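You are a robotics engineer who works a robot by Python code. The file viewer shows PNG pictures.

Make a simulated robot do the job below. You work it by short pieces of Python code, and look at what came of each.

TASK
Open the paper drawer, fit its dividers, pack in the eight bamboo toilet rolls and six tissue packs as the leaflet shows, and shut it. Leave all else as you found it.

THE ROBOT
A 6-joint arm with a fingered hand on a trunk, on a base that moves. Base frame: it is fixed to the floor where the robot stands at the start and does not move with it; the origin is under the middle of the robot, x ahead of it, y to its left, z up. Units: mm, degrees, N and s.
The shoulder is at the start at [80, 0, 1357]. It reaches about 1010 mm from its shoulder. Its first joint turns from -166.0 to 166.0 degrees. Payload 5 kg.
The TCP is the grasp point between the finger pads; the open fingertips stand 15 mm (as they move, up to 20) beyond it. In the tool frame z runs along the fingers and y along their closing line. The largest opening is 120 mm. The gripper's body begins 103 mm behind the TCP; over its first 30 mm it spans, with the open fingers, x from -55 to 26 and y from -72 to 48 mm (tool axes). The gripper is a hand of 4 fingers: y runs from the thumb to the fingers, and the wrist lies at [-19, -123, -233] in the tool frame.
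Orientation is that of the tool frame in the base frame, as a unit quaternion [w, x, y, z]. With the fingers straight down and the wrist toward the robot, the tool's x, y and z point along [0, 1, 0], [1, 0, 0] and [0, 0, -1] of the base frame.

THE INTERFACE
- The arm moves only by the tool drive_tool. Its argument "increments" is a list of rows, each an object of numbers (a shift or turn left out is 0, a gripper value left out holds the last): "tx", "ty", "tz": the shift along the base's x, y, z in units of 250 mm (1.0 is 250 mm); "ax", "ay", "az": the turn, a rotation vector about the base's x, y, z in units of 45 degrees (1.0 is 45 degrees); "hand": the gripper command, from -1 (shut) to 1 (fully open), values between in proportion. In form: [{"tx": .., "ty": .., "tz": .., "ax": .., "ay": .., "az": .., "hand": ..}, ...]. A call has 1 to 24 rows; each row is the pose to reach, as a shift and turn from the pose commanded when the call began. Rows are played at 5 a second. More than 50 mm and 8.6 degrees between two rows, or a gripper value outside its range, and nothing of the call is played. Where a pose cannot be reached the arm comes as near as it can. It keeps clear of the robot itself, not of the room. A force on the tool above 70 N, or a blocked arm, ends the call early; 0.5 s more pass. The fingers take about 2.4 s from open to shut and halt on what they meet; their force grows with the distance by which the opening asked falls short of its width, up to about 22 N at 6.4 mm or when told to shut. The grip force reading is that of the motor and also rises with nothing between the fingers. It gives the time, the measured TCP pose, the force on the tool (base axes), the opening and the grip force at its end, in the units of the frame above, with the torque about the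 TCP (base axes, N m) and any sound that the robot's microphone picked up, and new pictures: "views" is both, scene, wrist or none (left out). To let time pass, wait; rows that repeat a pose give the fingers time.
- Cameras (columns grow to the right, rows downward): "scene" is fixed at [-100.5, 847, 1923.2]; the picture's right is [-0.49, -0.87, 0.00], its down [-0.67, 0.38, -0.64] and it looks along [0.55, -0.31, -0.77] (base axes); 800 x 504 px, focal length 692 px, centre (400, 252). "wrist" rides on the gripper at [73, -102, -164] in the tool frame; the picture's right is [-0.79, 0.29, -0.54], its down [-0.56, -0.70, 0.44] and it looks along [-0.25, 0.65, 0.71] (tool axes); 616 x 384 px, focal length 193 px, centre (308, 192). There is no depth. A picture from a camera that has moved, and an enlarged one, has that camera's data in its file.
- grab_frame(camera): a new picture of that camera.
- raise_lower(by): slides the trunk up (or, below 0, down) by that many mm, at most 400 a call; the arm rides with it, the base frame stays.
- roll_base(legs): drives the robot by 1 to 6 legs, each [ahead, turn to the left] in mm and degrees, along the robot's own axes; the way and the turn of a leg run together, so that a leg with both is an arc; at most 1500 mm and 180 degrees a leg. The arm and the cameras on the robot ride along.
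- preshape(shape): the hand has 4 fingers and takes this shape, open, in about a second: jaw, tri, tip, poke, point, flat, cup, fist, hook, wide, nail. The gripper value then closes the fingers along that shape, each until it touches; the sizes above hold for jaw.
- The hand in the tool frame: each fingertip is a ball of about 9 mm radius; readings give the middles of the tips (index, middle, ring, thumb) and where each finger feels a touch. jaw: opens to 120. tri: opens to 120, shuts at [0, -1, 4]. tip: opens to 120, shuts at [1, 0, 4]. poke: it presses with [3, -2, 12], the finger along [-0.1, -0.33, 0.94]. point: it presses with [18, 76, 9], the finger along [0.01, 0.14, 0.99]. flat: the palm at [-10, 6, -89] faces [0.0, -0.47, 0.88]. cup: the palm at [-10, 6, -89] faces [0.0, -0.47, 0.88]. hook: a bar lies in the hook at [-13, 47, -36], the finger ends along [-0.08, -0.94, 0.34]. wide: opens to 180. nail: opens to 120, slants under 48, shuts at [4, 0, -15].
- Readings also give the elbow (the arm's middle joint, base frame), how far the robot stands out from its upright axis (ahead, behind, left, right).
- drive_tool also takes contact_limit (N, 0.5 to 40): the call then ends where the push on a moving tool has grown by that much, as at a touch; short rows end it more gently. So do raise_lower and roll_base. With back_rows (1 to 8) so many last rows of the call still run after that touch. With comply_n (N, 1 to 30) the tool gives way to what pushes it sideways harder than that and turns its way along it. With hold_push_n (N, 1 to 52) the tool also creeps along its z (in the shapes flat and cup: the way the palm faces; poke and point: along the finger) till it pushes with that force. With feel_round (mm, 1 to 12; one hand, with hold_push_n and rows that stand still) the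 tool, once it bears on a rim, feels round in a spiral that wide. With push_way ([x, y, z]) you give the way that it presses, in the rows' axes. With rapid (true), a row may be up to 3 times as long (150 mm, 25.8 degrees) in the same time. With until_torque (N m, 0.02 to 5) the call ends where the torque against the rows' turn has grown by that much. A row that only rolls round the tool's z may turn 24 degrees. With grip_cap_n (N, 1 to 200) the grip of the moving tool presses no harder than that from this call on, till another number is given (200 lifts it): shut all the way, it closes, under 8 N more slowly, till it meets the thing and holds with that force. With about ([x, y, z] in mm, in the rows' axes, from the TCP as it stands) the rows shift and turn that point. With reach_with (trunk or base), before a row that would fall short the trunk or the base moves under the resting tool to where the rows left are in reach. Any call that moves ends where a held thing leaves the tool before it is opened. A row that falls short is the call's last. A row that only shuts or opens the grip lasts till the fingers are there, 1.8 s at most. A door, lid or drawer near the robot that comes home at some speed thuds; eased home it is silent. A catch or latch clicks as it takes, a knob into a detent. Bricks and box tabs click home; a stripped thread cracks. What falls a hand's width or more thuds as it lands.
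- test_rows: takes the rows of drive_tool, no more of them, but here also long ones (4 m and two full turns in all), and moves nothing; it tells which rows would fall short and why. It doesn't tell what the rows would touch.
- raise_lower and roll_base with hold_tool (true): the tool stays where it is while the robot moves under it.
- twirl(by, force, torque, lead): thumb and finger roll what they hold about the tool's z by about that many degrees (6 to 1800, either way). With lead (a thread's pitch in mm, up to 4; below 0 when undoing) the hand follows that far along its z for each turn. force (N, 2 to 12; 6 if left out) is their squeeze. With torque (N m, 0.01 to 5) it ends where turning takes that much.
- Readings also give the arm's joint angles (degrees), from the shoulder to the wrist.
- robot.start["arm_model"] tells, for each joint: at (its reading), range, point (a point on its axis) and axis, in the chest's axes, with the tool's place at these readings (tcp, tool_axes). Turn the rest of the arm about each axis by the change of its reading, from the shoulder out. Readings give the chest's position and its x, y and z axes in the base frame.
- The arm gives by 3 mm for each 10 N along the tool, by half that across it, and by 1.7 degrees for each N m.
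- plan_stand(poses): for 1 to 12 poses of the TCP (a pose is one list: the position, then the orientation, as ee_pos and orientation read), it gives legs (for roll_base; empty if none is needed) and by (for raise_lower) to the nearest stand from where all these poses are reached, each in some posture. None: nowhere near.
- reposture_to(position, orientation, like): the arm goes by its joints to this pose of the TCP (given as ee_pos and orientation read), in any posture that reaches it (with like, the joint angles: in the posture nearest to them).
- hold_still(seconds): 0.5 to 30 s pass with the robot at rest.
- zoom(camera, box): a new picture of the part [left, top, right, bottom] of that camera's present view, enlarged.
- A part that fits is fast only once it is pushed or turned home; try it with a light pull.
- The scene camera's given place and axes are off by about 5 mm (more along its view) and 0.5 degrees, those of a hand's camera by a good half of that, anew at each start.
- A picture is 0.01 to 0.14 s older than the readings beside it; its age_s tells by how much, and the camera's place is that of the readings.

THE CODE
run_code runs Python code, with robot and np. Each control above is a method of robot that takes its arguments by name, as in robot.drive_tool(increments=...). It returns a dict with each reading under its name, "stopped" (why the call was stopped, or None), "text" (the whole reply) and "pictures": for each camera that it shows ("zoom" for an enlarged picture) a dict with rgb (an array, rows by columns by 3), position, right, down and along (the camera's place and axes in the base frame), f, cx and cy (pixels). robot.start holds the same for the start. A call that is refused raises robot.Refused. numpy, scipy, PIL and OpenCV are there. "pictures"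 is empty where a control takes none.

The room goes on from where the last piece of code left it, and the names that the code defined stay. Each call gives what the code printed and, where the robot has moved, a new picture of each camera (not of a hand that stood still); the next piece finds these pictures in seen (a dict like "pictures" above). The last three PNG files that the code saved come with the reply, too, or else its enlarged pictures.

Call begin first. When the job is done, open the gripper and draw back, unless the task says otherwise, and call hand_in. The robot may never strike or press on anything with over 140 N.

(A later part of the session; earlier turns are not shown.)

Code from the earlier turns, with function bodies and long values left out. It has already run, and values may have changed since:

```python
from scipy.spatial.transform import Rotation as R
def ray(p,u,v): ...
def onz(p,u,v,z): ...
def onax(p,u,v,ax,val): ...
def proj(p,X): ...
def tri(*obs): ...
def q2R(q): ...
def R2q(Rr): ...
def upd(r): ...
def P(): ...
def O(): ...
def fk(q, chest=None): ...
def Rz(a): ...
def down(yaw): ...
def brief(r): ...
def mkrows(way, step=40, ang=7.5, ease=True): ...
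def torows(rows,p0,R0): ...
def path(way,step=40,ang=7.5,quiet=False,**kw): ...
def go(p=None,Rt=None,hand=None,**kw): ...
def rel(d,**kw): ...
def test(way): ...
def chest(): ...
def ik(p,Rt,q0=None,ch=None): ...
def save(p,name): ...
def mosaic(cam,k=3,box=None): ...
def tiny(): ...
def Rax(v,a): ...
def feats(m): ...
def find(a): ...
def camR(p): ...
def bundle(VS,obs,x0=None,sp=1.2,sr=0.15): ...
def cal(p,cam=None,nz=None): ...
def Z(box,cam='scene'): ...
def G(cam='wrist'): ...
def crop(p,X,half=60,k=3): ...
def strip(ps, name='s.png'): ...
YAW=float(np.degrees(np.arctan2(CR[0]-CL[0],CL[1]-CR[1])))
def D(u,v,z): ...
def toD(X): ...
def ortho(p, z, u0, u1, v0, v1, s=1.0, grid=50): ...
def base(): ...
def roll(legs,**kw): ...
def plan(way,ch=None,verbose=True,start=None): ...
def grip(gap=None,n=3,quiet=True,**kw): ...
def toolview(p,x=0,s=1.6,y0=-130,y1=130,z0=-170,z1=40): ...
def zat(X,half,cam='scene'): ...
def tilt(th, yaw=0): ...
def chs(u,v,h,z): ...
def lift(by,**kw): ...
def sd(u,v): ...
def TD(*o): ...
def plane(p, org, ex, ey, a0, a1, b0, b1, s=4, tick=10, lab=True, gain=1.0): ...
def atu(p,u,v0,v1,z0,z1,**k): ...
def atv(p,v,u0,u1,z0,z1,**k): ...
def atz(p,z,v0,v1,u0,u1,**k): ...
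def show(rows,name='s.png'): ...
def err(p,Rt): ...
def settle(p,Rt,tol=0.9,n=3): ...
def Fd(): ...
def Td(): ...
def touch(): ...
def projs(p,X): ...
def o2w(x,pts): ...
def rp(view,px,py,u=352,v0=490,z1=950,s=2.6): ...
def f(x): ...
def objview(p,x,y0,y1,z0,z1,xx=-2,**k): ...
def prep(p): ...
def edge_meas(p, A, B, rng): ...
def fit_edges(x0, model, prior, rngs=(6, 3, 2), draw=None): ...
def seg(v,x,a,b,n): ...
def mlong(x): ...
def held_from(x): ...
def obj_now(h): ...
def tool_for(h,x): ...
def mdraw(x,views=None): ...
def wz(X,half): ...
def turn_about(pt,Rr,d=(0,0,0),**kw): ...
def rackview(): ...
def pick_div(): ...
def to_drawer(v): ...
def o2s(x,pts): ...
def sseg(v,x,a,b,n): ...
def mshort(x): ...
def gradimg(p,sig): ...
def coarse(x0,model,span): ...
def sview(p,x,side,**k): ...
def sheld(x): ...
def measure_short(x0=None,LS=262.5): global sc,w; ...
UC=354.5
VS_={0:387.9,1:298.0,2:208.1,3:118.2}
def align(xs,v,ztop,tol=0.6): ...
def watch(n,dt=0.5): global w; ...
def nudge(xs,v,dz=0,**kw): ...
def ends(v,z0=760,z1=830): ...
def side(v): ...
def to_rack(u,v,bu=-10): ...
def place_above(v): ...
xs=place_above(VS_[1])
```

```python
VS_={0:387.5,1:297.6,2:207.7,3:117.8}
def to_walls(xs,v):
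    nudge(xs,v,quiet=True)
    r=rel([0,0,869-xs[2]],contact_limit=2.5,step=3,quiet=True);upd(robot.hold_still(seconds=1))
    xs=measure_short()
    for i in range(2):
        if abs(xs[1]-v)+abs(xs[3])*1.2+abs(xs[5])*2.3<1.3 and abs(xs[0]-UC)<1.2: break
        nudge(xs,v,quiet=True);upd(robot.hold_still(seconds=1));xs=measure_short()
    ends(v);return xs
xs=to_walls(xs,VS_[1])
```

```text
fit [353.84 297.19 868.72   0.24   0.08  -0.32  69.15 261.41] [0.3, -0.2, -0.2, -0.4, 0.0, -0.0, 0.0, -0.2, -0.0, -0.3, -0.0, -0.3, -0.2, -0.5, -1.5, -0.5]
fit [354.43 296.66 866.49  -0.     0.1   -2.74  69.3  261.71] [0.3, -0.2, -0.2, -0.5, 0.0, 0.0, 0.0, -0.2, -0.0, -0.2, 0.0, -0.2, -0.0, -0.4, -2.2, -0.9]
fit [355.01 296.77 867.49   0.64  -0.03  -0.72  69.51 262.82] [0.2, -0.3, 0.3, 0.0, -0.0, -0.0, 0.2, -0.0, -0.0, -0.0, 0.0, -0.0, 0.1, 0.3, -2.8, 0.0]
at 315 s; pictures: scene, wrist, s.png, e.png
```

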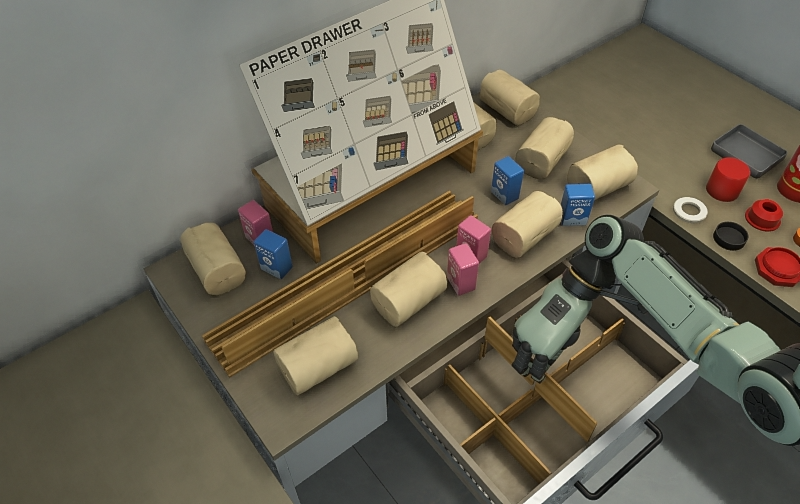

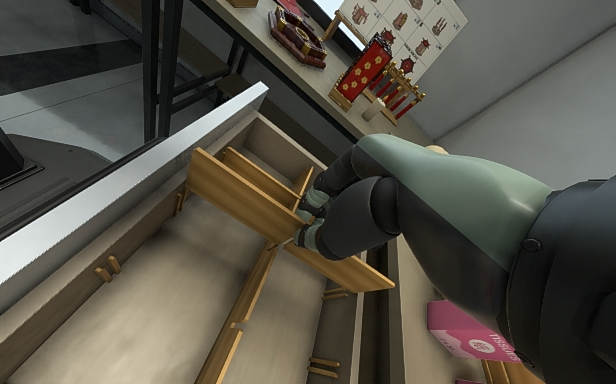

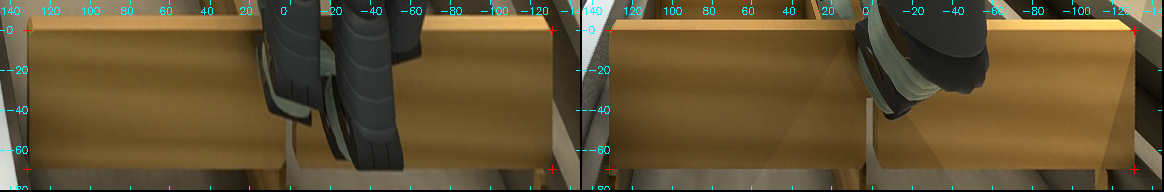

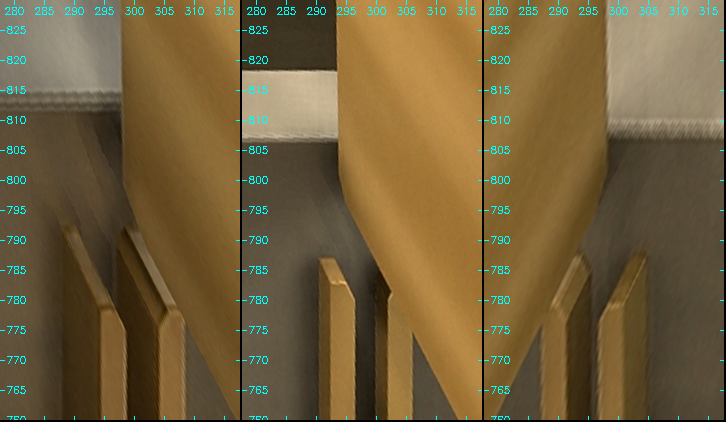

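```python
def insert(xs,v,ztop=823):
    Rr=Rz(YAW)*R.from_rotvec(np.radians(xs[3:6])).inv()*Rz(-YAW);pt=D(*xs[:3])
    p1=pt+Rr.apply(P()-pt)+D(UC-xs[0],v-xs[1],0);R1=Rr*O()
    r=path([(p1,R1,None),(p1+[0,0,ztop-xs[2]],R1,None)],contact_limit=3.5,step=3);print(toD(P()),Fd(),Td())
    ends(v,735,805);return r
r=insert(xs,VS_[1])
```

```text
clock:316.8 | ee_pos:[304.9, 345.6, 842.4] | wrist_force:[-1.3, 0.3, 1.0] | ft_torque:[0.01, -0.05, 0.05] | finger_gap:0.0 | grip_force:21.8 | joint angles:[13.2, 12.6, 0.0, 68.2, 38.1, -91.3, -107.2] | elbow:[16.4, 245.2, 1159.9] | STOP: stopped in row 9: the force on the tool changed by as much as was asked; the commanded pose now lies on the row's line, as far along as the tool got
    ['touch: [[10.7, 3.4, 3.7], [-10.1, 1.2, 3.9], -, [0.3, -3.5, 4.1]]', "joints allow a turn about the tool's z of: [250.0, -80.0]", "stopped in row 9: the force on the tool changed by as much as was asked; the commanded pose now lies on the row's line, as far along as the tool got"]
[352.12 297.34 842.4 ] [-1.24  0.49  1.  ] [ 0.   -0.05  0.05]
at 317 s; pictures: scene, wrist, e.png
```

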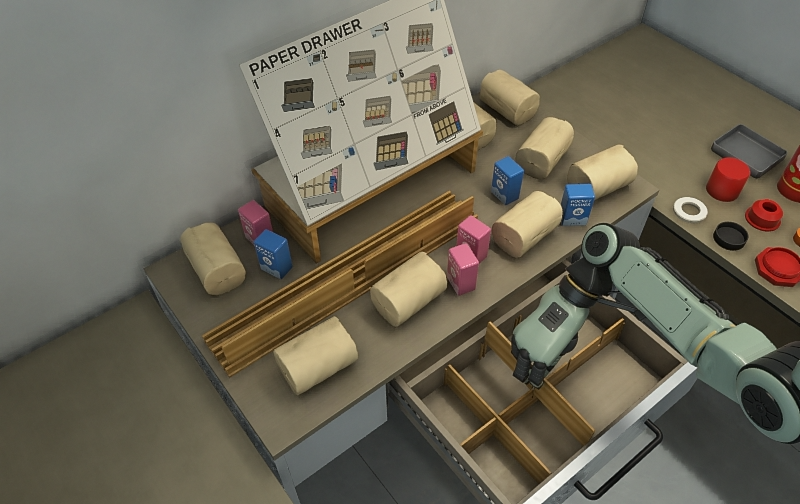

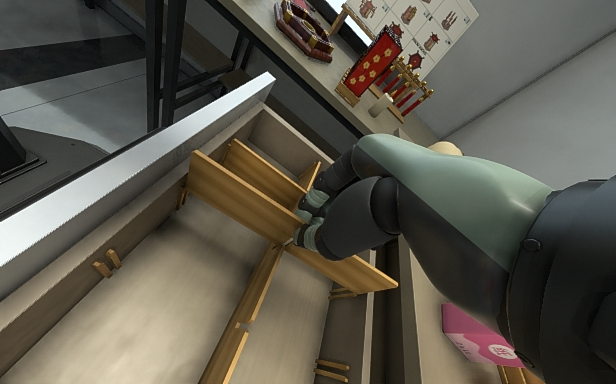

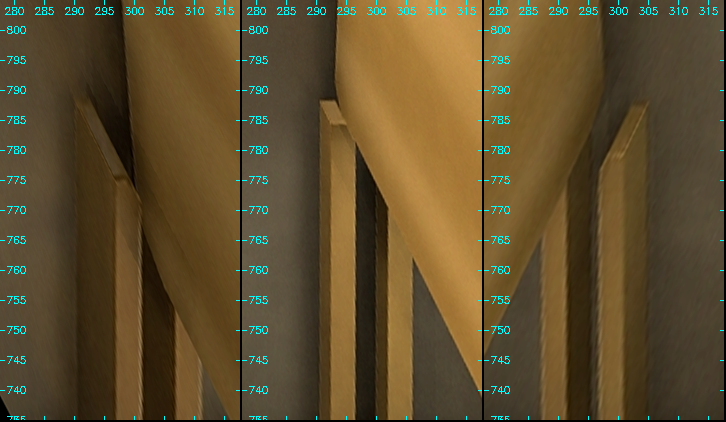

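```python
turn_about(D(223,297.6,790),Rz(0.55),[0,0,1.5],quiet=True);print(Fd(),Td())
r=rel([0,0,-10],contact_limit=3.5,step=2);print(toD(P()),Fd(),Td())
ends(VS_[1],735,805)
```

```text
[-1.42 -0.7  -0.1 ] [-0.04 -0.05 -0.04]
clock:318.6 | ee_pos:[304.5, 347.4, 839.6] | wrist_force:[-3.4, -1.6, 1.0] | ft_torque:[-0.04, -0.05, 0.0] | finger_gap:0.0 | grip_force:22.0 | joint angles:[13.0, 12.7, 0.0, 67.8, 38.1, -91.1, -107.7] | elbow:[17.0, 244.2, 1163.8] | STOP: stopped in row 4: the force on the tool changed by as much as was asked; the commanded pose now lies on the row's line, as far along as the tool got
    ['touch: [[10.7, 1.5, 3.8], [-10.3, 1.2, 4.3], -, [0.5, -3.7, 4.1]]', "joints allow a turn about the tool's z of: [250.0, -80.0]", "stopped in row 4: the force on the tool changed by as much as was asked; the commanded pose now lies on the row's line, as far along as the tool got"]
[351.99 299.18 839.6 ] [-3.6  -1.09  1.  ] [-0.05 -0.04  0.  ]
at 319 s; pictures: scene, wrist, e.png
```

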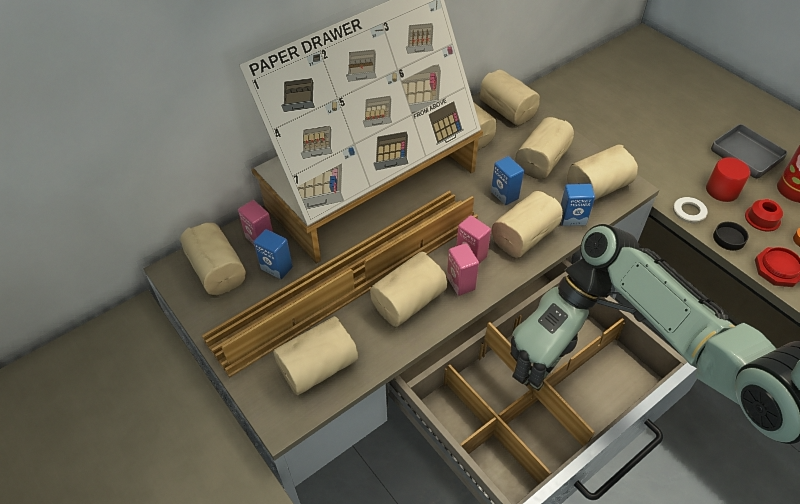

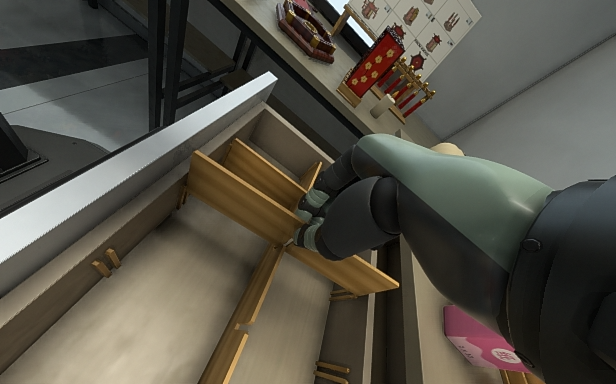

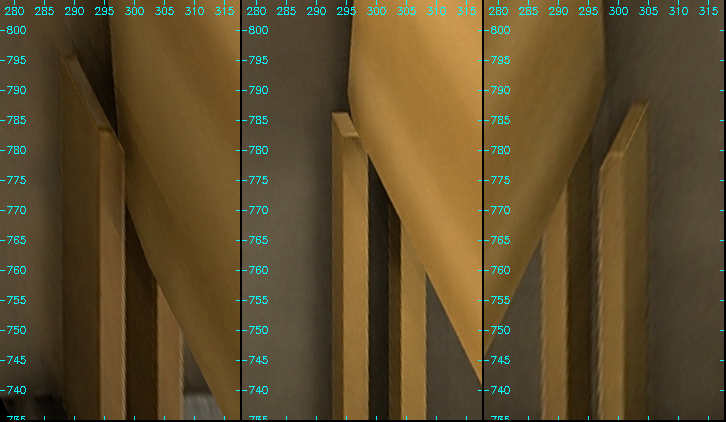

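```python
r=rel(D(-1.5,-0.5,8),contact_limit=8,step=2);print(Fd())
r=rel(D(0,0,22),contact_limit=5,step=3);print(Fd())
upd(robot.hold_still(seconds=1))
xs=measure_short()
```

```text
clock:320.1 | ee_pos:[304.8, 346.5, 848.4] | wrist_force:[0.2, 0.0, -0.9] | ft_torque:[0.03, 0.01, -0.02] | finger_gap:0.0 | grip_force:22.1 | joint angles:[13.1, 12.3, 0.0, 69.7, 38.1, -92.4, -106.8] | elbow:[12.1, 246.3, 1161.2] | STOP: None
    ['touch: [[10.7, 2.4, 3.9], [-10.0, 1.1, 3.1], -, [-0.9, -2.8, 4.1]]', "joints allow a turn about the tool's z of: [250.0, -80.0]"]
[ 0.2  -0.03 -0.9 ]
clock:322.2 | ee_pos:[304.6, 348.6, 870.0] | wrist_force:[-0.3, 0.5, -1.0] | ft_torque:[0.0, 0.02, -0.03] | finger_gap:0.0 | grip_force:22.0 | joint angles:[13.0, 11.6, 0.0, 74.3, 38.3, -95.5, -104.3] | elbow:[10.3, 243.0, 1159.0] | STOP: None
    ['touch: [[10.6, 1.7, 4.5], [-9.6, 1.3, 4.7], -, [-0.4, -3.4, 4.3]]', "joints allow a turn about the tool's z of: [230.0, -80.0]"]
[-0.22  0.54 -1.  ]
fit [352.66 298.72 875.89  -1.27  -1.75   2.04  69.58 261.72] [0.2, -0.3, 0.0, -0.2, -0.0, -0.0, -0.0, -0.0, -0.0, 0.0, 0.0, -0.2, None, -0.3, 0.0, -0.2]
at 323 s; pictures: scene, wrist, s.png
```

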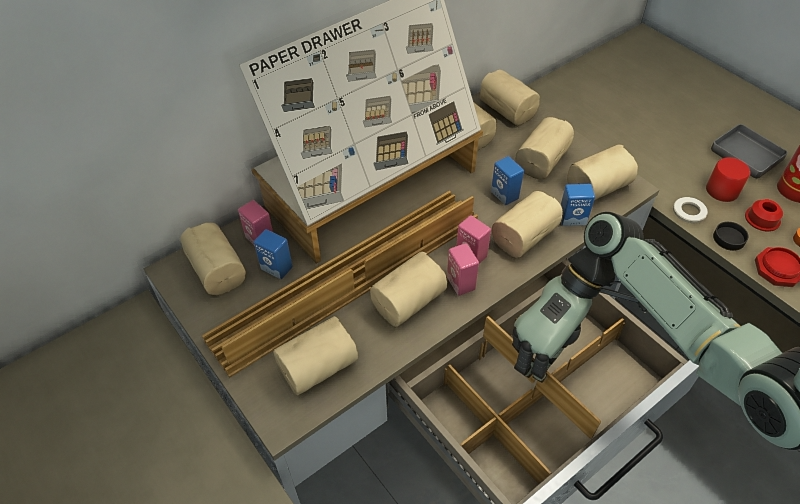

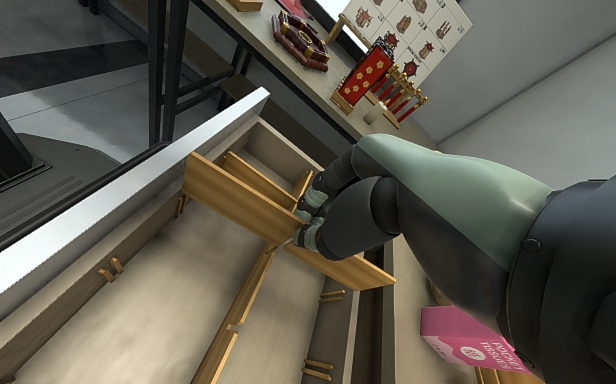

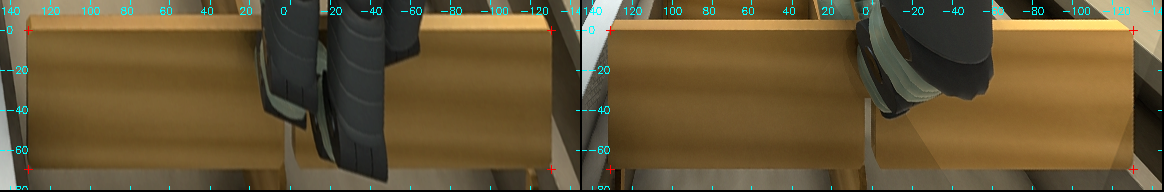

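```python
nudge(xs,VS_[1],-3,quiet=True)
r=grip(None,n=4,grip_cap_n=10,quiet=False);upd(robot.hold_still(seconds=1))
xs=measure_short()
for dz in (2,-2,2,-2):
    rel([0,0,dz],quiet=True);upd(robot.hold_still(seconds=1));xs=measure_short()
```

```text
clock:325.2 | ee_pos:[306.5, 345.5, 867.6] | wrist_force:[-0.7, 0.4, -0.7] | ft_torque:[-0.02, 0.01, 0.01] | finger_gap:0.0 | grip_force:10.4 | joint angles:[13.8, 12.7, 0.0, 71.7, 39.4, -95.2, -103.3] | elbow:[14.4, 241.8, 1163.1] | STOP: None
    ['mean force: [-0.17, -0.24, -0.46]', 'touch: [[11.1, 1.1, 4.1], [-11.2, 0.9, 5.3], -, [-1.0, -2.6, 4.1]]', "joints allow a turn about the tool's z of: [250.0, -80.0]"]
fit [352.6  297.43 874.39   0.35   0.9    0.16  69.04 260.  ] [0.3, -0.3, 0.1, -0.2, 0.0, -0.0, 0.3, -0.2, -0.0, 0.0, -0.0, 0.0, -0.0, 0.1, -2.8, None]
fit [354.21 297.04 875.32   0.22   0.96   0.16  69.41 262.38] [0.2, -0.3, 0.0, -0.2, 0.0, 0.0, 0.0, -0.2, -0.0, -0.3, 0.0, -0.2, -0.2, -0.3, -2.5, -0.3]
fit [354.91 297.22 874.1   -0.43  -0.25  -0.9   69.8  262.25] [0.3, -0.3, 0.5, 0.3, -0.0, -0.0, 0.2, 0.2, -0.0, 0.3, 0.0, -0.0, None, 0.5, 0.0, 0.5]
fit [353.91 297.57 876.32  -0.27  -0.39  -0.79  69.41 261.98] [0.5, -0.2, 0.0, -0.2, 0.0, 0.0, 0.0, -0.2, -0.0, -0.0, -0.0, -0.0, -0.3, -0.2, -2.0, -0.3]
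fit [353.35 297.65 874.25  -0.23  -0.42  -1.4   69.41 262.14] [0.5, -0.3, -0.2, -0.5, 0.0, 0.0, 0.0, -0.2, -0.0, -0.2, -0.0, -0.3, 0.1, -0.5, -2.8, -0.5]
at 332 s; pictures: scene, wrist, s.png
```

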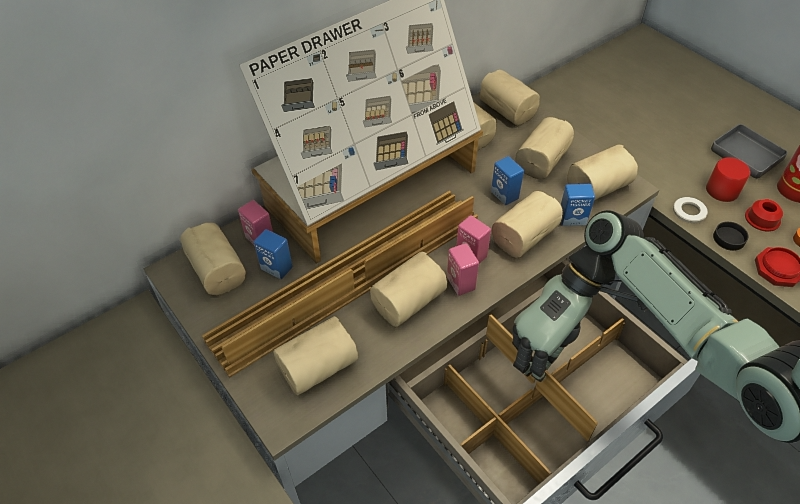

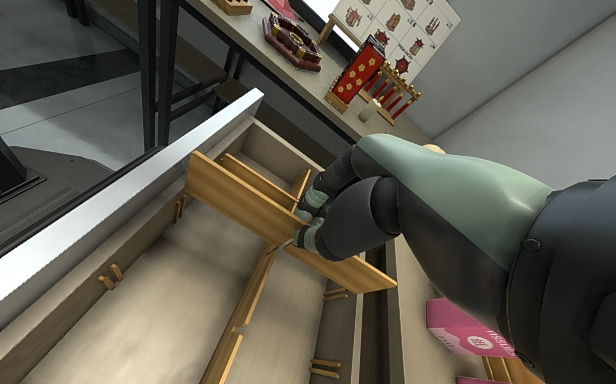

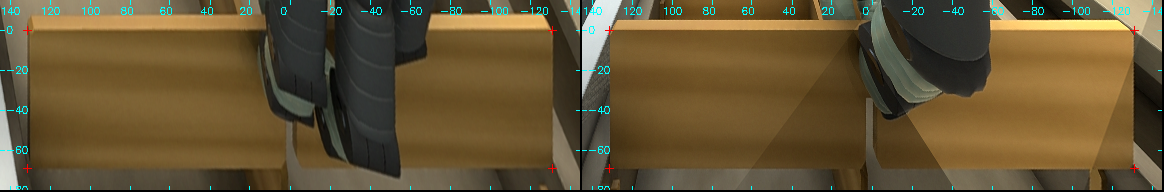

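```python
def nd(xs,v,ztop,lim=3,step=3):
    Rr=Rz(YAW)*R.from_rotvec(np.radians(xs[3:6])).inv()*Rz(-YAW);pt=D(*xs[:3])
    p1=pt+Rr.apply(P()-pt)+D(UC-xs[0],v-xs[1],0);R1=Rr*O()
    r=path([(p1,R1,None),(p1,R1,None),(p1+[0,0,ztop-xs[2]],R1,None)],contact_limit=lim,step=step,quiet=True);print(toD(P()),Fd(),Td())
    return r
def good(xs,v): return abs(xs[1]-v+np.radians(xs[3])*70)+abs(np.radians(xs[5]))*131
VS_={0:387.7,1:297.8,2:207.9,3:118.0}
v=VS_[1]
r=nd(xs,v,860.5);xs=measure_short();print(good(xs,v))
if not r['stopped'] and good(xs,v)<4:
    r=nd(xs,v,849);xs=measure_short();ends(v,735,805)
```

```text
[355.64 298.54 852.9 ] [-0.02 -0.81 -0.7 ] [-0.03  0.03 -0.01]
fit [354.57 298.09 860.4    0.31   0.37  -0.13  69.28 261.28] [0.2, -0.3, -0.0, -0.3, -0.0, -0.0, 0.2, -0.3, -0.0, -0.3, 0.0, -0.1, -0.2, -0.3, -2.5, -1.7]
0.9633301568387855
[354.77 298.16 840.8 ] [-0.4   0.06 -0.5 ] [-0.01 -0.01  0.  ]
fit [353.23 297.86 847.54  -0.72  -0.07  -0.3   69.61 262.83] [0.2, -0.3, 0.0, -0.2, 0.0, 0.0, 0.2, -0.0, -0.0, -0.3, 0.0, -0.2, 0.0, -0.2, 0.5, -2.8]
at 336 s; pictures: scene, wrist, s.png, e.png
```

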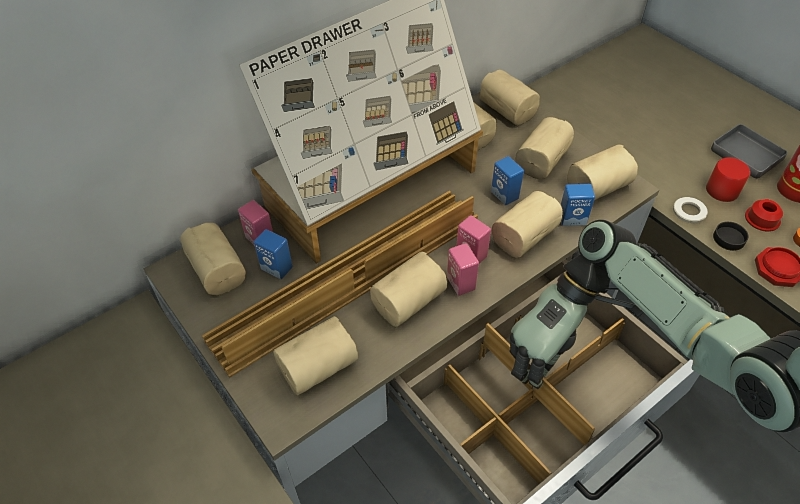

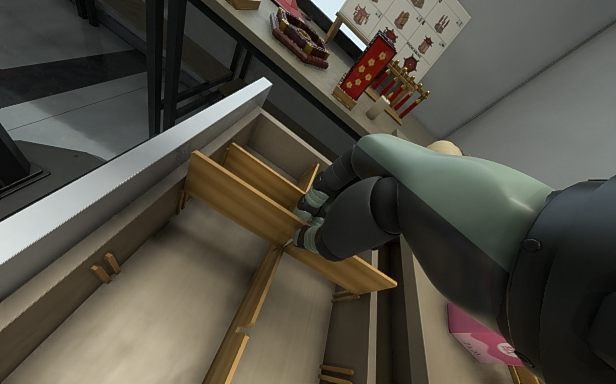

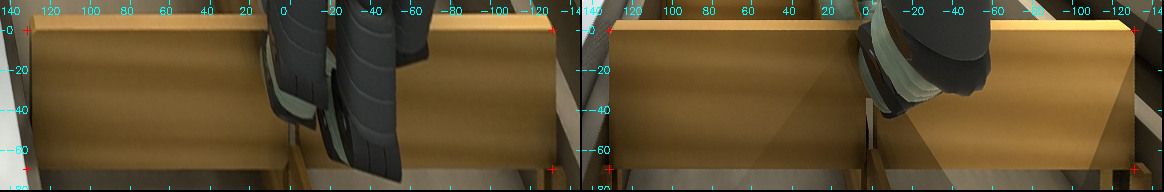

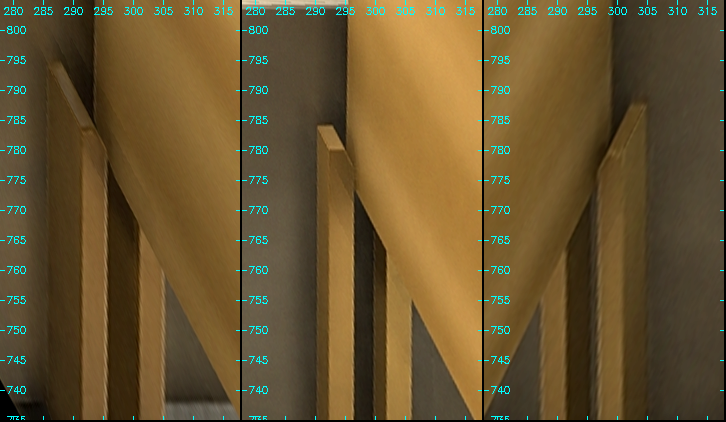

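```python
def finish(xs,v):
    r=rel([0,0,813.5-P()[2]],contact_limit=4,step=3,quiet=True);print(toD(P()),Fd())
    if r['stopped']: return False
    grip(14,n=4);rel([0,0,35],step=15,quiet=True);side(v);return True
finish(xs,v)
```

```text
[354.7  298.37 815.1 ] [-0.28  0.85 -1.  ]
at 341 s; pictures: scene, wrist, e.png
```

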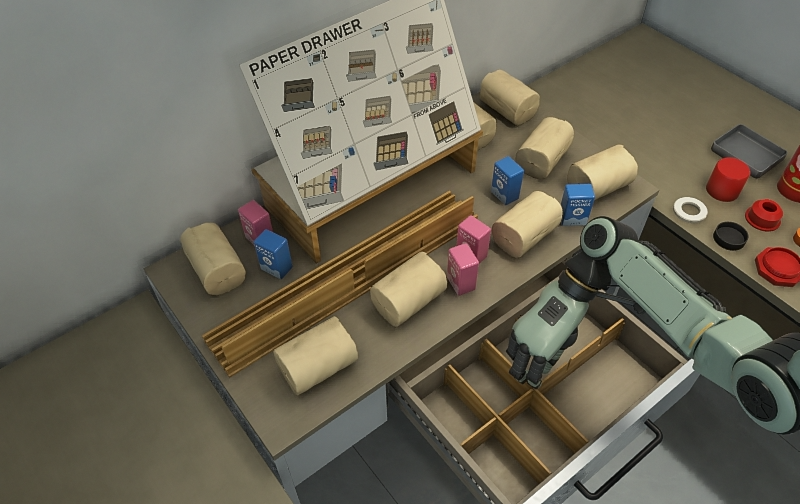

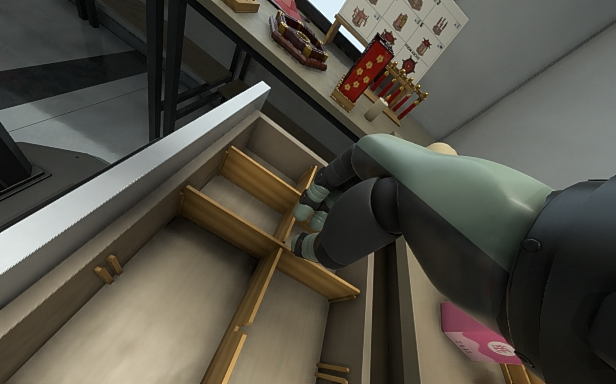

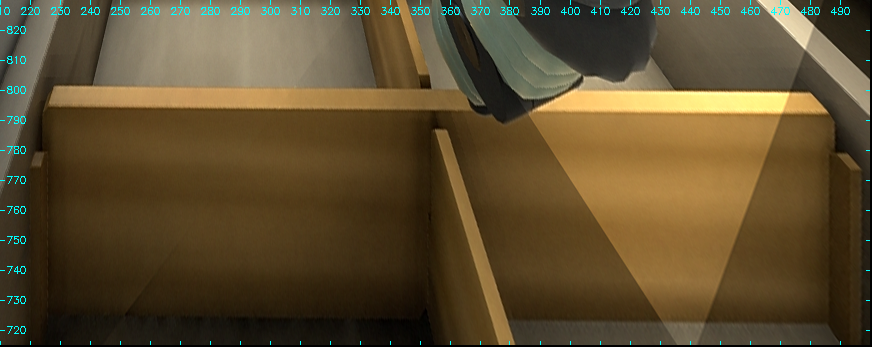

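```python
w=to_rack(682.5,585,bu=10)
pick_div()
v=VS_[2];xs=place_above(v)
```

```text
maxerr 0.0 min [  -7.   -6.    0.   74.   -5. -103. -102.] max [ 14.  13.   0. 124.  40. -75.   7.] elbow zmin 1142
maxerr 0.0 min [-33.   2.   0.  70. -21. -84.  13.] max [-14.  26.   0. 117.  -9. -65.  36.] elbow zmin 1146
at [682.15 583.29 958.7 ] rot err [-0.24  0.1   0.05]
[  8.94 269.28   0.4 ] [ 0.07 -0.21  0.3 ]
[681.82 583.13 930.  ]
[-0.15  1.03  0.1 ] [ 0.01 -0.03  0.03] ['touch: [[10.9, 1.4, 3.9], [-11.9, 1.7, 5.2], -, [0.9, -2.0, 2.8]]']
[ 652.59  583.71 1065.9 ] ['touch: [[11.6, 1.9, 4.0], [-11.8, 1.9, 3.2], -, [0.4, -2.6, 4.5]]']
maxerr 0.0 min [ -10.   -8.    0.   82.   -0. -108. -105.] max [ 23.  14.   0. 121.  37. -75.  -0.] elbow zmin 1141
[-151.88  267.26    0.4 ] [350.36 208.04 925.9 ]
fit [349.25 208.82 934.07  -2.47  -0.79  -0.18  69.12 259.99] [0.3, -0.2, 0.0, -0.2, 0.3, -0.2, 0.2, -0.3, -0.0, -0.0, -0.0, -0.0, 0.0, -0.2, 0.2, -2.5]
fit [354.68 207.45 884.67  -0.73   1.12  -0.18  69.37 261.87] [0.0, 0.0, 0.0, 0.0, -0.0, -0.0, 0.0, 0.0, 0.0, 0.0, 0.0, 0.0, -0.4, -0.0, -0.7, -0.0]
at 372 s; pictures: scene, wrist, s.png
```

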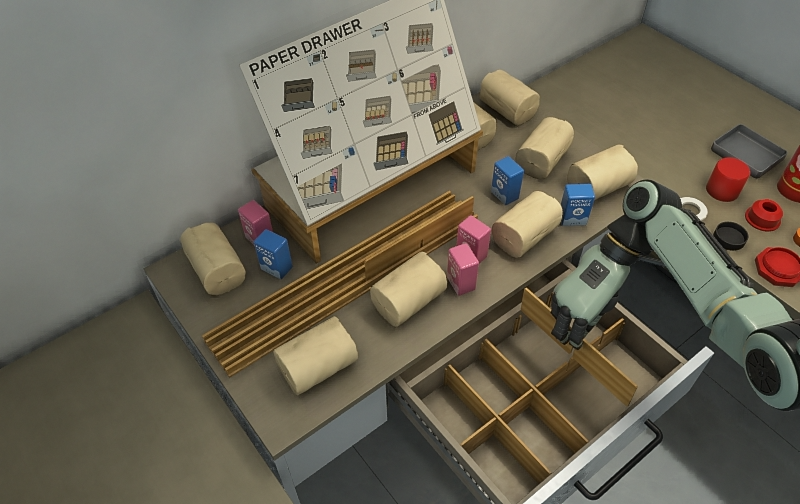

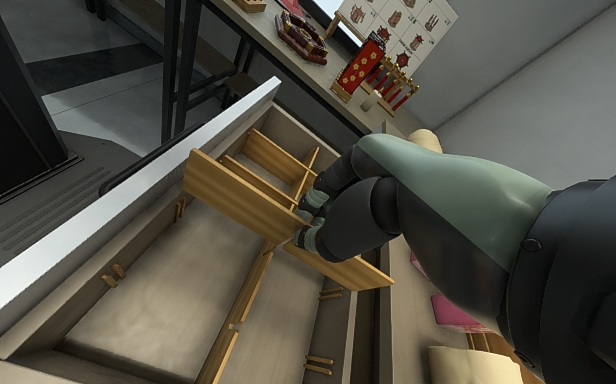

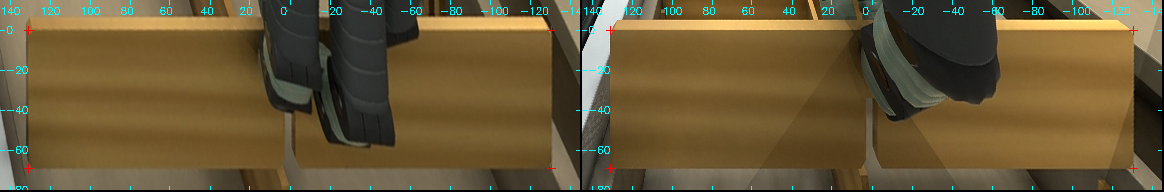

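```python
def enter(xs,v):
    for zt in (870,860.5,849):
        r=nd(xs,v,zt);xs=measure_short();print(zt,good(xs,v))
        if r['stopped'] or good(xs,v)>5: break
    ends(v,735,805);return xs
xs=enter(xs,v)
```

```text
[355.16 207.73 862.9 ] [-0.19 -0.58 -0.5 ] [-0.01  0.    0.01]
fit [355.27 207.89 869.4    0.11   0.23  -0.17  69.39 261.96] [0.0, 0.0, -0.0, -0.3, -0.0, -0.0, 0.0, 0.0, 0.0, -0.1, 0.0, -0.2, -0.2, -0.2, -0.5, -0.2]
870 0.5010702771432759
[355.43 207.49 852.3 ] [-0.55  0.38 -0.5 ] [0.01 0.01 0.  ]
fit [354.1  206.95 860.24   0.42  -0.85   0.4   69.69 261.55] [0.0, 0.0, -0.0, -0.0, 0.0, 0.0, 0.0, 0.0, 0.0, -0.0, 0.0, 0.0, None, 0.0, 0.0, -0.0]
860.5 1.3552031432734852
[354.51 206.72 842.4 ] [-0.77 -0.39 -1.  ] [ 0.02 -0.01 -0.02]
fit [353.9  207.81 850.06  -0.02   0.23  -0.15  69.5  262.37] [0.2, -0.0, -0.0, -0.0, -0.0, -0.0, 0.3, 0.0, -0.0, 0.0, -0.0, 0.0, -0.1, -0.0, -1.7, -0.0]
849 0.4577919149724149
at 377 s; pictures: scene, wrist, s.png, e.png
```

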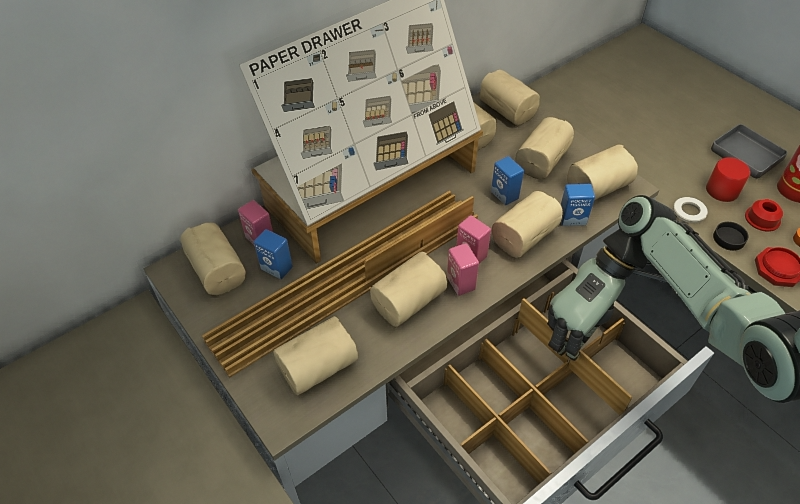

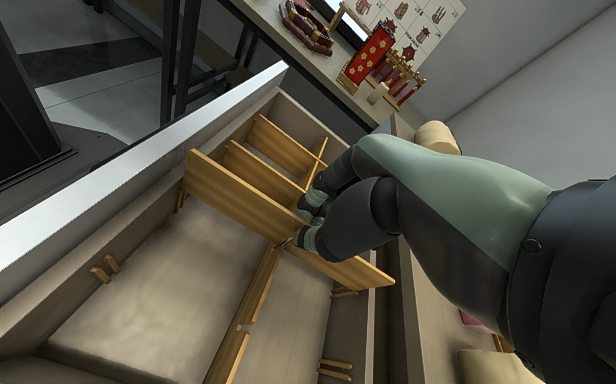

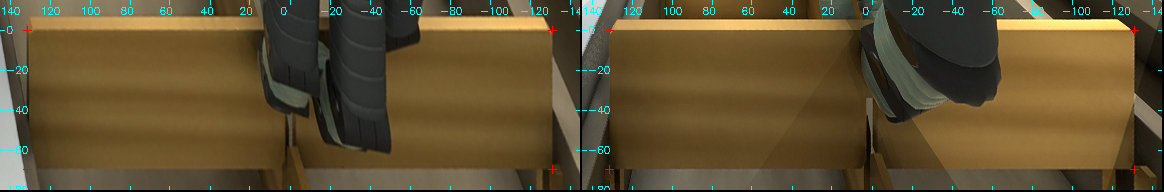

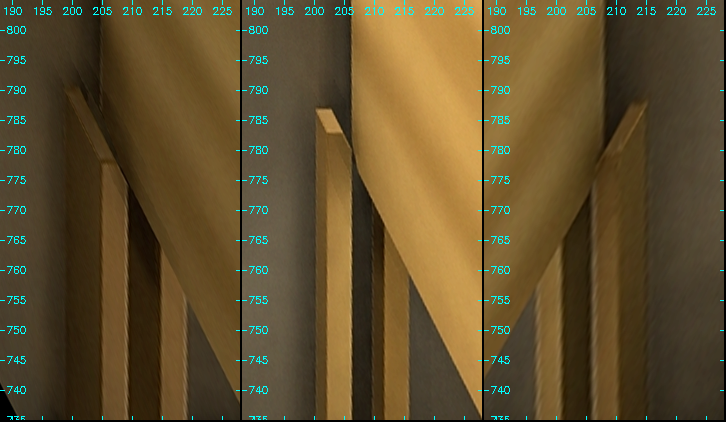

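```python
if finish(xs,v):
    w=to_rack(682.5,295,bu=-10)
```

```text
[355.53 208.19 813.9 ] [-0.52 -0.12 -0.5 ]
maxerr 0.0 min [  -7.   -5.    0.   69.   -5. -106. -111.] max [ 24.  16.   0. 123.  39. -75.   7.] elbow zmin 1142
maxerr 0.0 min [ -5.   4.   0.  84.  -3. -82.   1.] max [ -1.  17.   0. 115.  -1. -63.   4.] elbow zmin 1147
at [682.5  292.72 958.8 ] rot err [ 0.24 -0.1  -0.2 ]
[-11.13 268.91   0.3 ] [-0.06  0.31 -0.2 ]
at 393 s; pictures: scene, wrist, e.png, s.png
```

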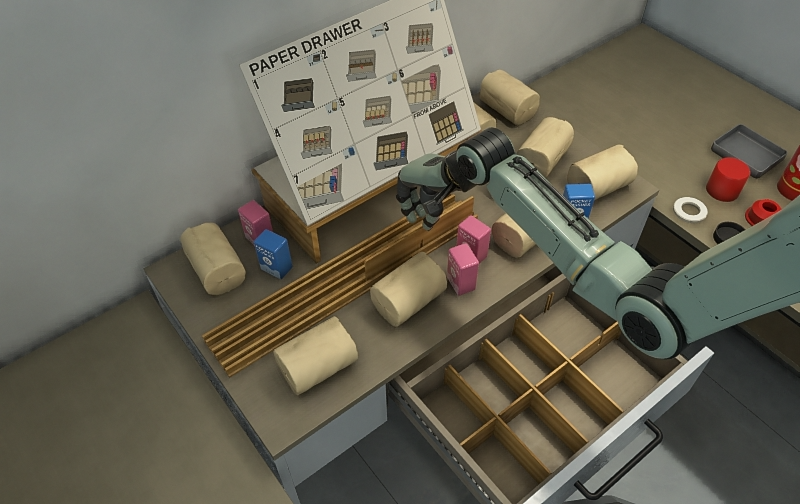

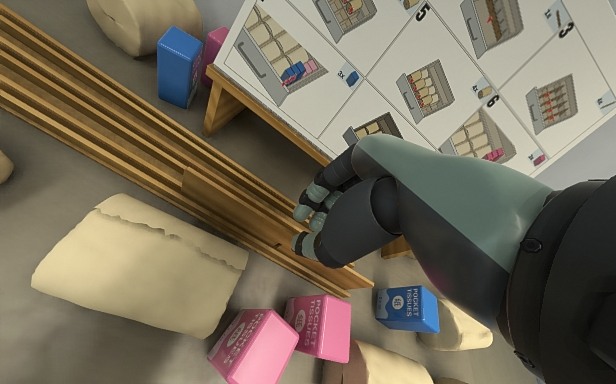

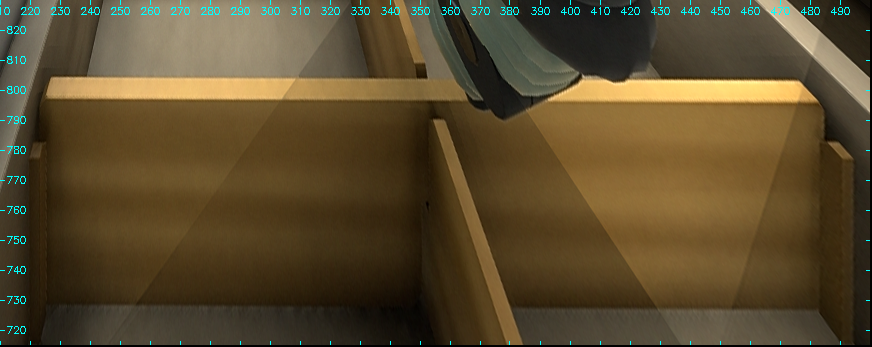

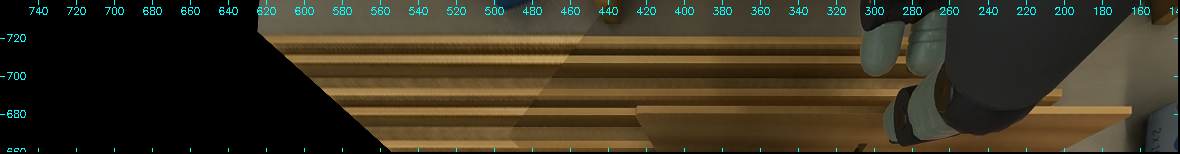

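```python
rel(D(0,1.5,0),quiet=True);pick_div()
v=VS_[3];xs=place_above(v)
```

```text
[682.18 295.39 926.8 ]
[-0.37  0.26  0.8 ] [0.   0.01 0.06] ['touch: [[10.6, 2.0, 5.9], [-11.1, 1.7, 5.3], -, [0.0, -2.7, 4.6]]']
[ 652.    294.29 1063.6 ] ['touch: [[10.7, 1.2, 4.9], [-10.2, 0.6, 4.9], -, [-0.7, -3.3, 3.4]]']
maxerr 0.0 min [  -9.   -8.    0.   72.    0. -110. -115.] max [ 32.  20.   0. 120.  37. -75.  -0.] elbow zmin 1143
[-144.49  266.67    0.3 ] [356.67 118.66 925.7 ]
fit [355.72 116.8  932.38  -1.63  -0.72  -2.97  69.3  261.08] [-0.0, -0.0, 0.0, 0.0, None, -0.7, 0.2, -0.0, 0.0, -0.2, -1.1, 0.2, -1.0, -0.3, -0.8, -0.2]
fit [354.34 119.1  885.67   0.04   0.38  -0.75  69.4  262.58] [-0.0, -0.0, -0.3, -0.3, -0.0, -0.0, 0.0, -0.2, -0.0, -0.0, 0.0, -0.2, -0.1, -0.4, None, -0.8]
at 413 s; pictures: scene, wrist, s.png
```

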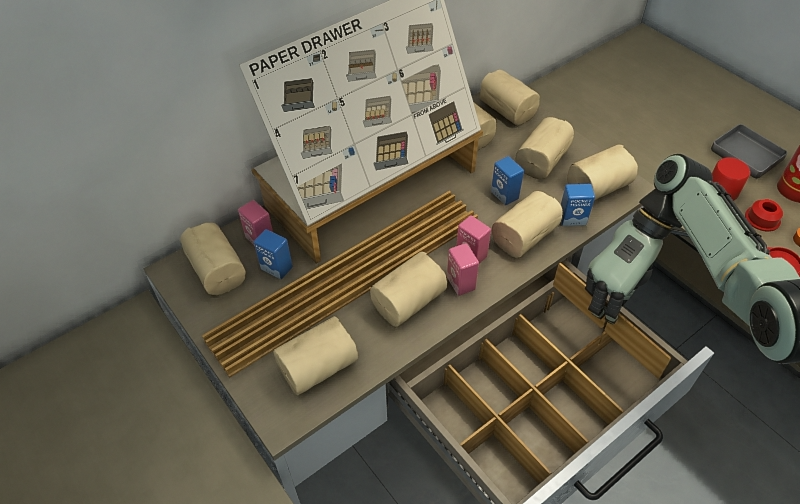

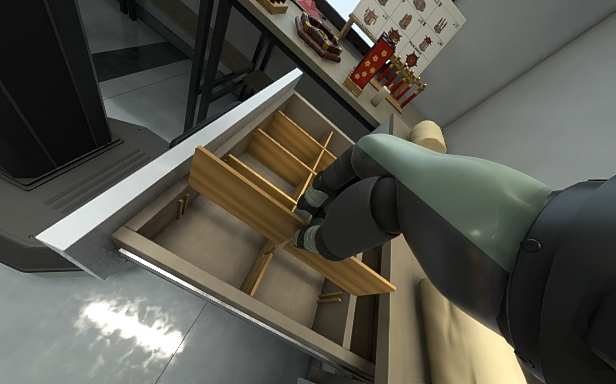

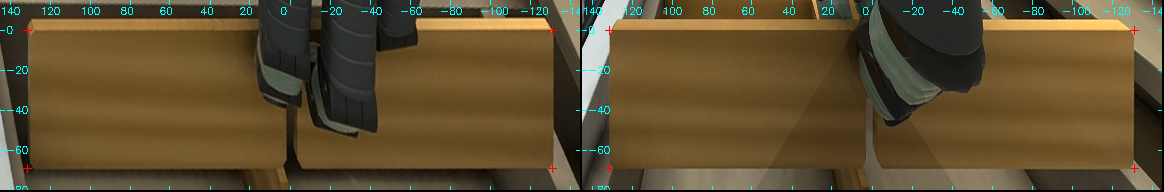

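```python
xs=enter(xs,v)
```

```text
[353.39 117.73 861.4 ] [-0.03 -0.2  -0.9 ] [-0.02 -0.03 -0.01]
fit [353.08 117.44 870.08   0.24   0.01  -0.48  69.58 262.6 ] [-0.0, -0.0, -0.2, 0.0, 0.0, 0.0, -0.0, -0.3, -0.0, -0.0, 0.0, -0.0, 0.0, -0.2, 0.7, -0.3]
870 1.3717028610321613
[355.12 118.48 852.4 ] [-2.33 -0.06 -0.6 ] [ 0.    0.   -0.05]
fit [354.03 118.17 860.95   0.64  -0.58  -1.92  69.35 263.1 ] [0.0, 0.0, -0.3, -0.0, -0.0, -0.0, 0.0, -0.2, 0.0, -0.0, -0.0, 0.0, -0.0, -2.5, None, -0.3]
860.5 5.348678397562521
at 417 s; pictures: scene, wrist, s.png, e.png
```

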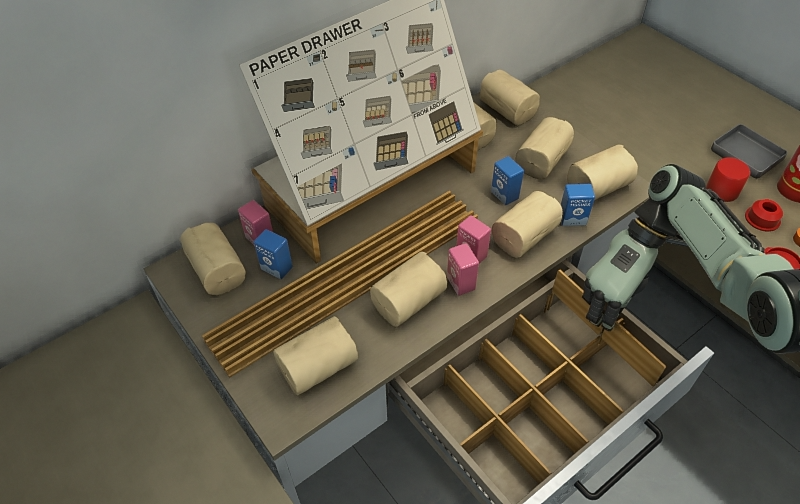

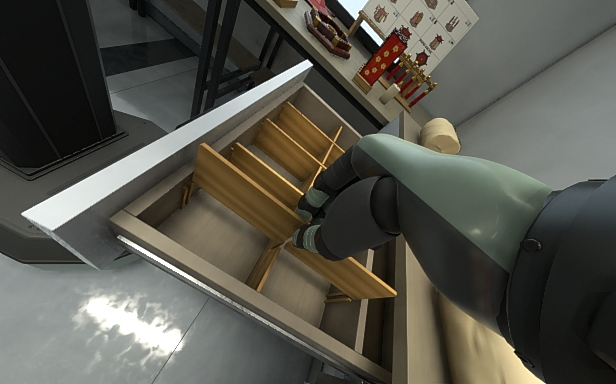

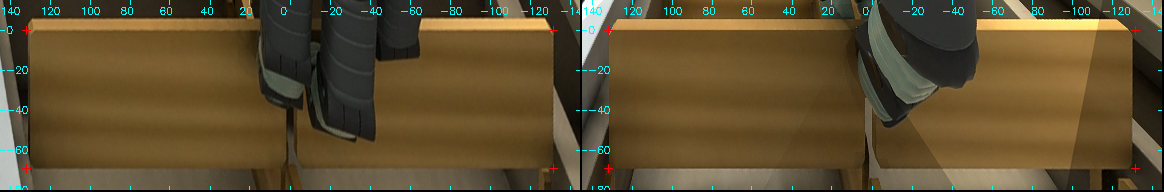

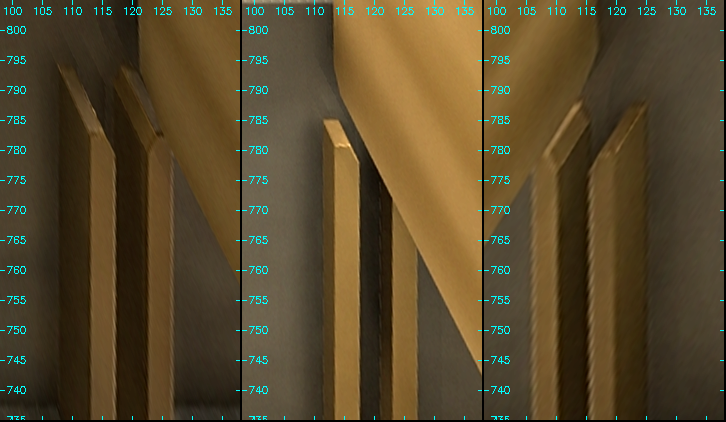

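```python
UC=353.3
r=nd(xs,v,861.5,lim=5);xs=measure_short();print(good(xs,v))
if good(xs,v)<3:
    r=nd(xs,v,849);xs=measure_short();print(good(xs,v))
ends(v,735,805)
```

```text
[355.15 117.97 852.4 ] [ 0.01  0.1  -0.5 ] [ 0.01 -0.02 -0.03]
fit [354.44 118.27 861.74  -0.34  -0.26  -0.49  69.45 262.03] [0.0, 0.0, -0.2, -0.2, -0.0, -0.0, 0.0, -0.2, 0.0, 0.0, 0.0, 0.0, -0.1, -0.2, -2.5, -0.3]
1.2536875857440761
clock:420.0 | ee_pos:[332.6, 168.1, 842.5] | wrist_force:[1.2, 0.2, -0.9] | ft_torque:[0.0, 0.02, 0.0] | finger_gap:0.0 | grip_force:9.7 | joint angles:[31.1, 26.5, 0.0, 47.5, 29.1, -98.5, -128.5] | elbow:[94.2, 169.2, 1205.2] | STOP: stopped in row 7: the force on the tool changed by as much as was asked; the commanded pose now lies on the row's line, as far along as the tool got
    ['touch: [[11.0, 2.1, 4.1], [-9.6, -0.2, 3.4], -, [-2.6, -2.5, 3.8]]', "joints allow a turn about the tool's z of: [280.0, -50.0]", "stopped in row 7: the force on the tool changed by as much as was asked; the commanded pose now lies on the row's line, as far along as the tool got"]
[353.59 117.7  842.5 ] [ 1.22  0.02 -0.9 ] [0.   0.02 0.  ]
fit [354.2  117.44 851.5    0.04   1.56   0.49  69.31 262.84] [-0.0, -0.0, -0.3, -0.3, 0.0, 0.0, -0.0, -0.3, -0.0, -0.0, -0.0, -0.0, 0.0, -1.9, 0.2, -0.3]
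1.625649604343026
at 420 s; pictures: scene, wrist, s.png, e.png
```

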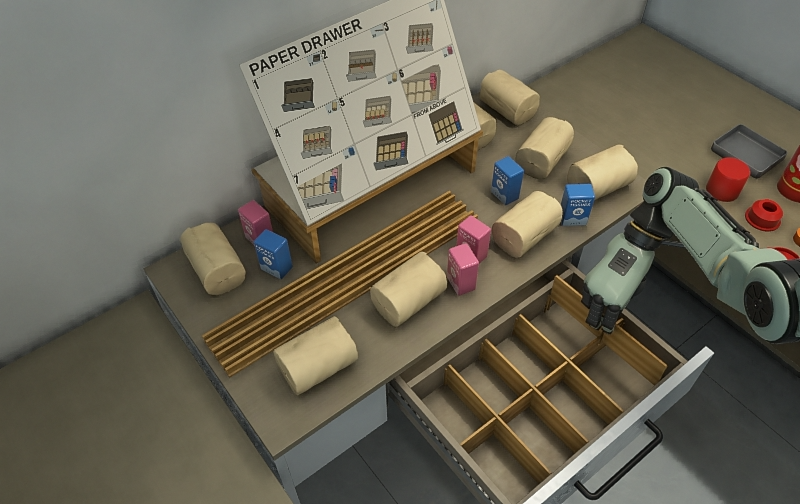

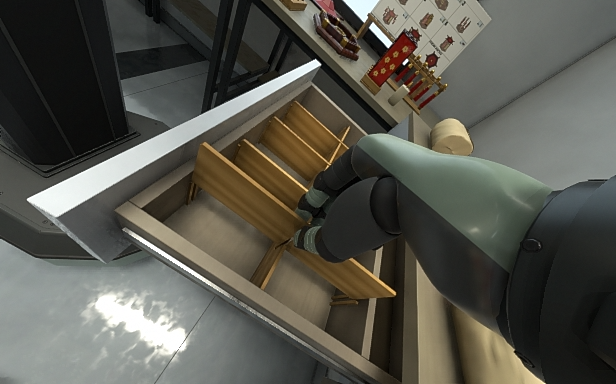

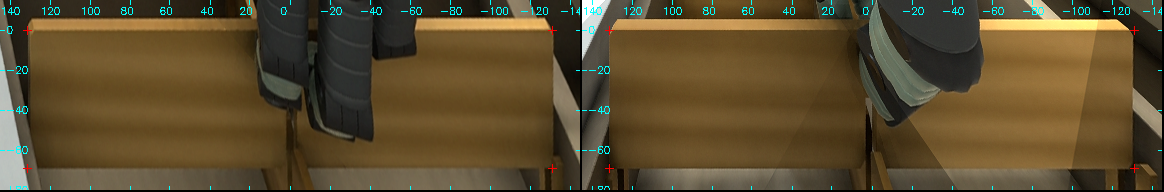

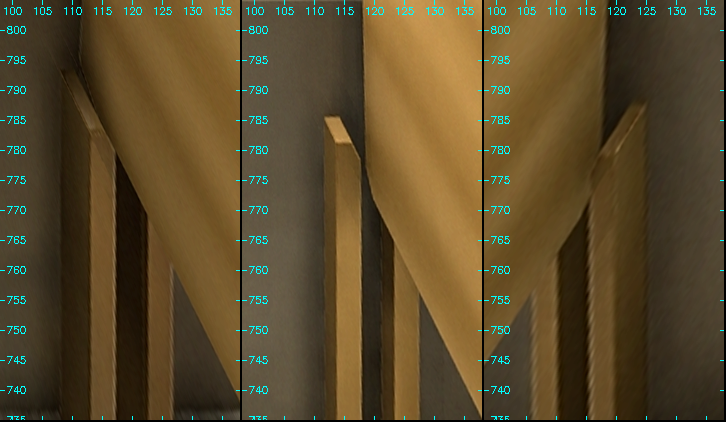

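```python
rel([0,0,3],quiet=True)
turn_about(D(487,118,790),Rz(-0.7),D(0.5,0,0),quiet=True);print(Fd(),Td())
xs=measure_short();ends(v,735,805)
```

```text
[-0.01 -0.1   0.6 ] [-0.01 -0.02 -0.01]
fit [354.31 117.85 853.87  -0.26   0.99   0.45  69.35 262.32] [0.0, 0.0, -0.2, 0.0, -0.0, -0.0, 0.0, -0.2, -0.0, -0.0, 0.0, -0.2, -0.4, -0.3, -1.2, -0.3]
at 421 s; pictures: scene, wrist, s.png, e.png
```

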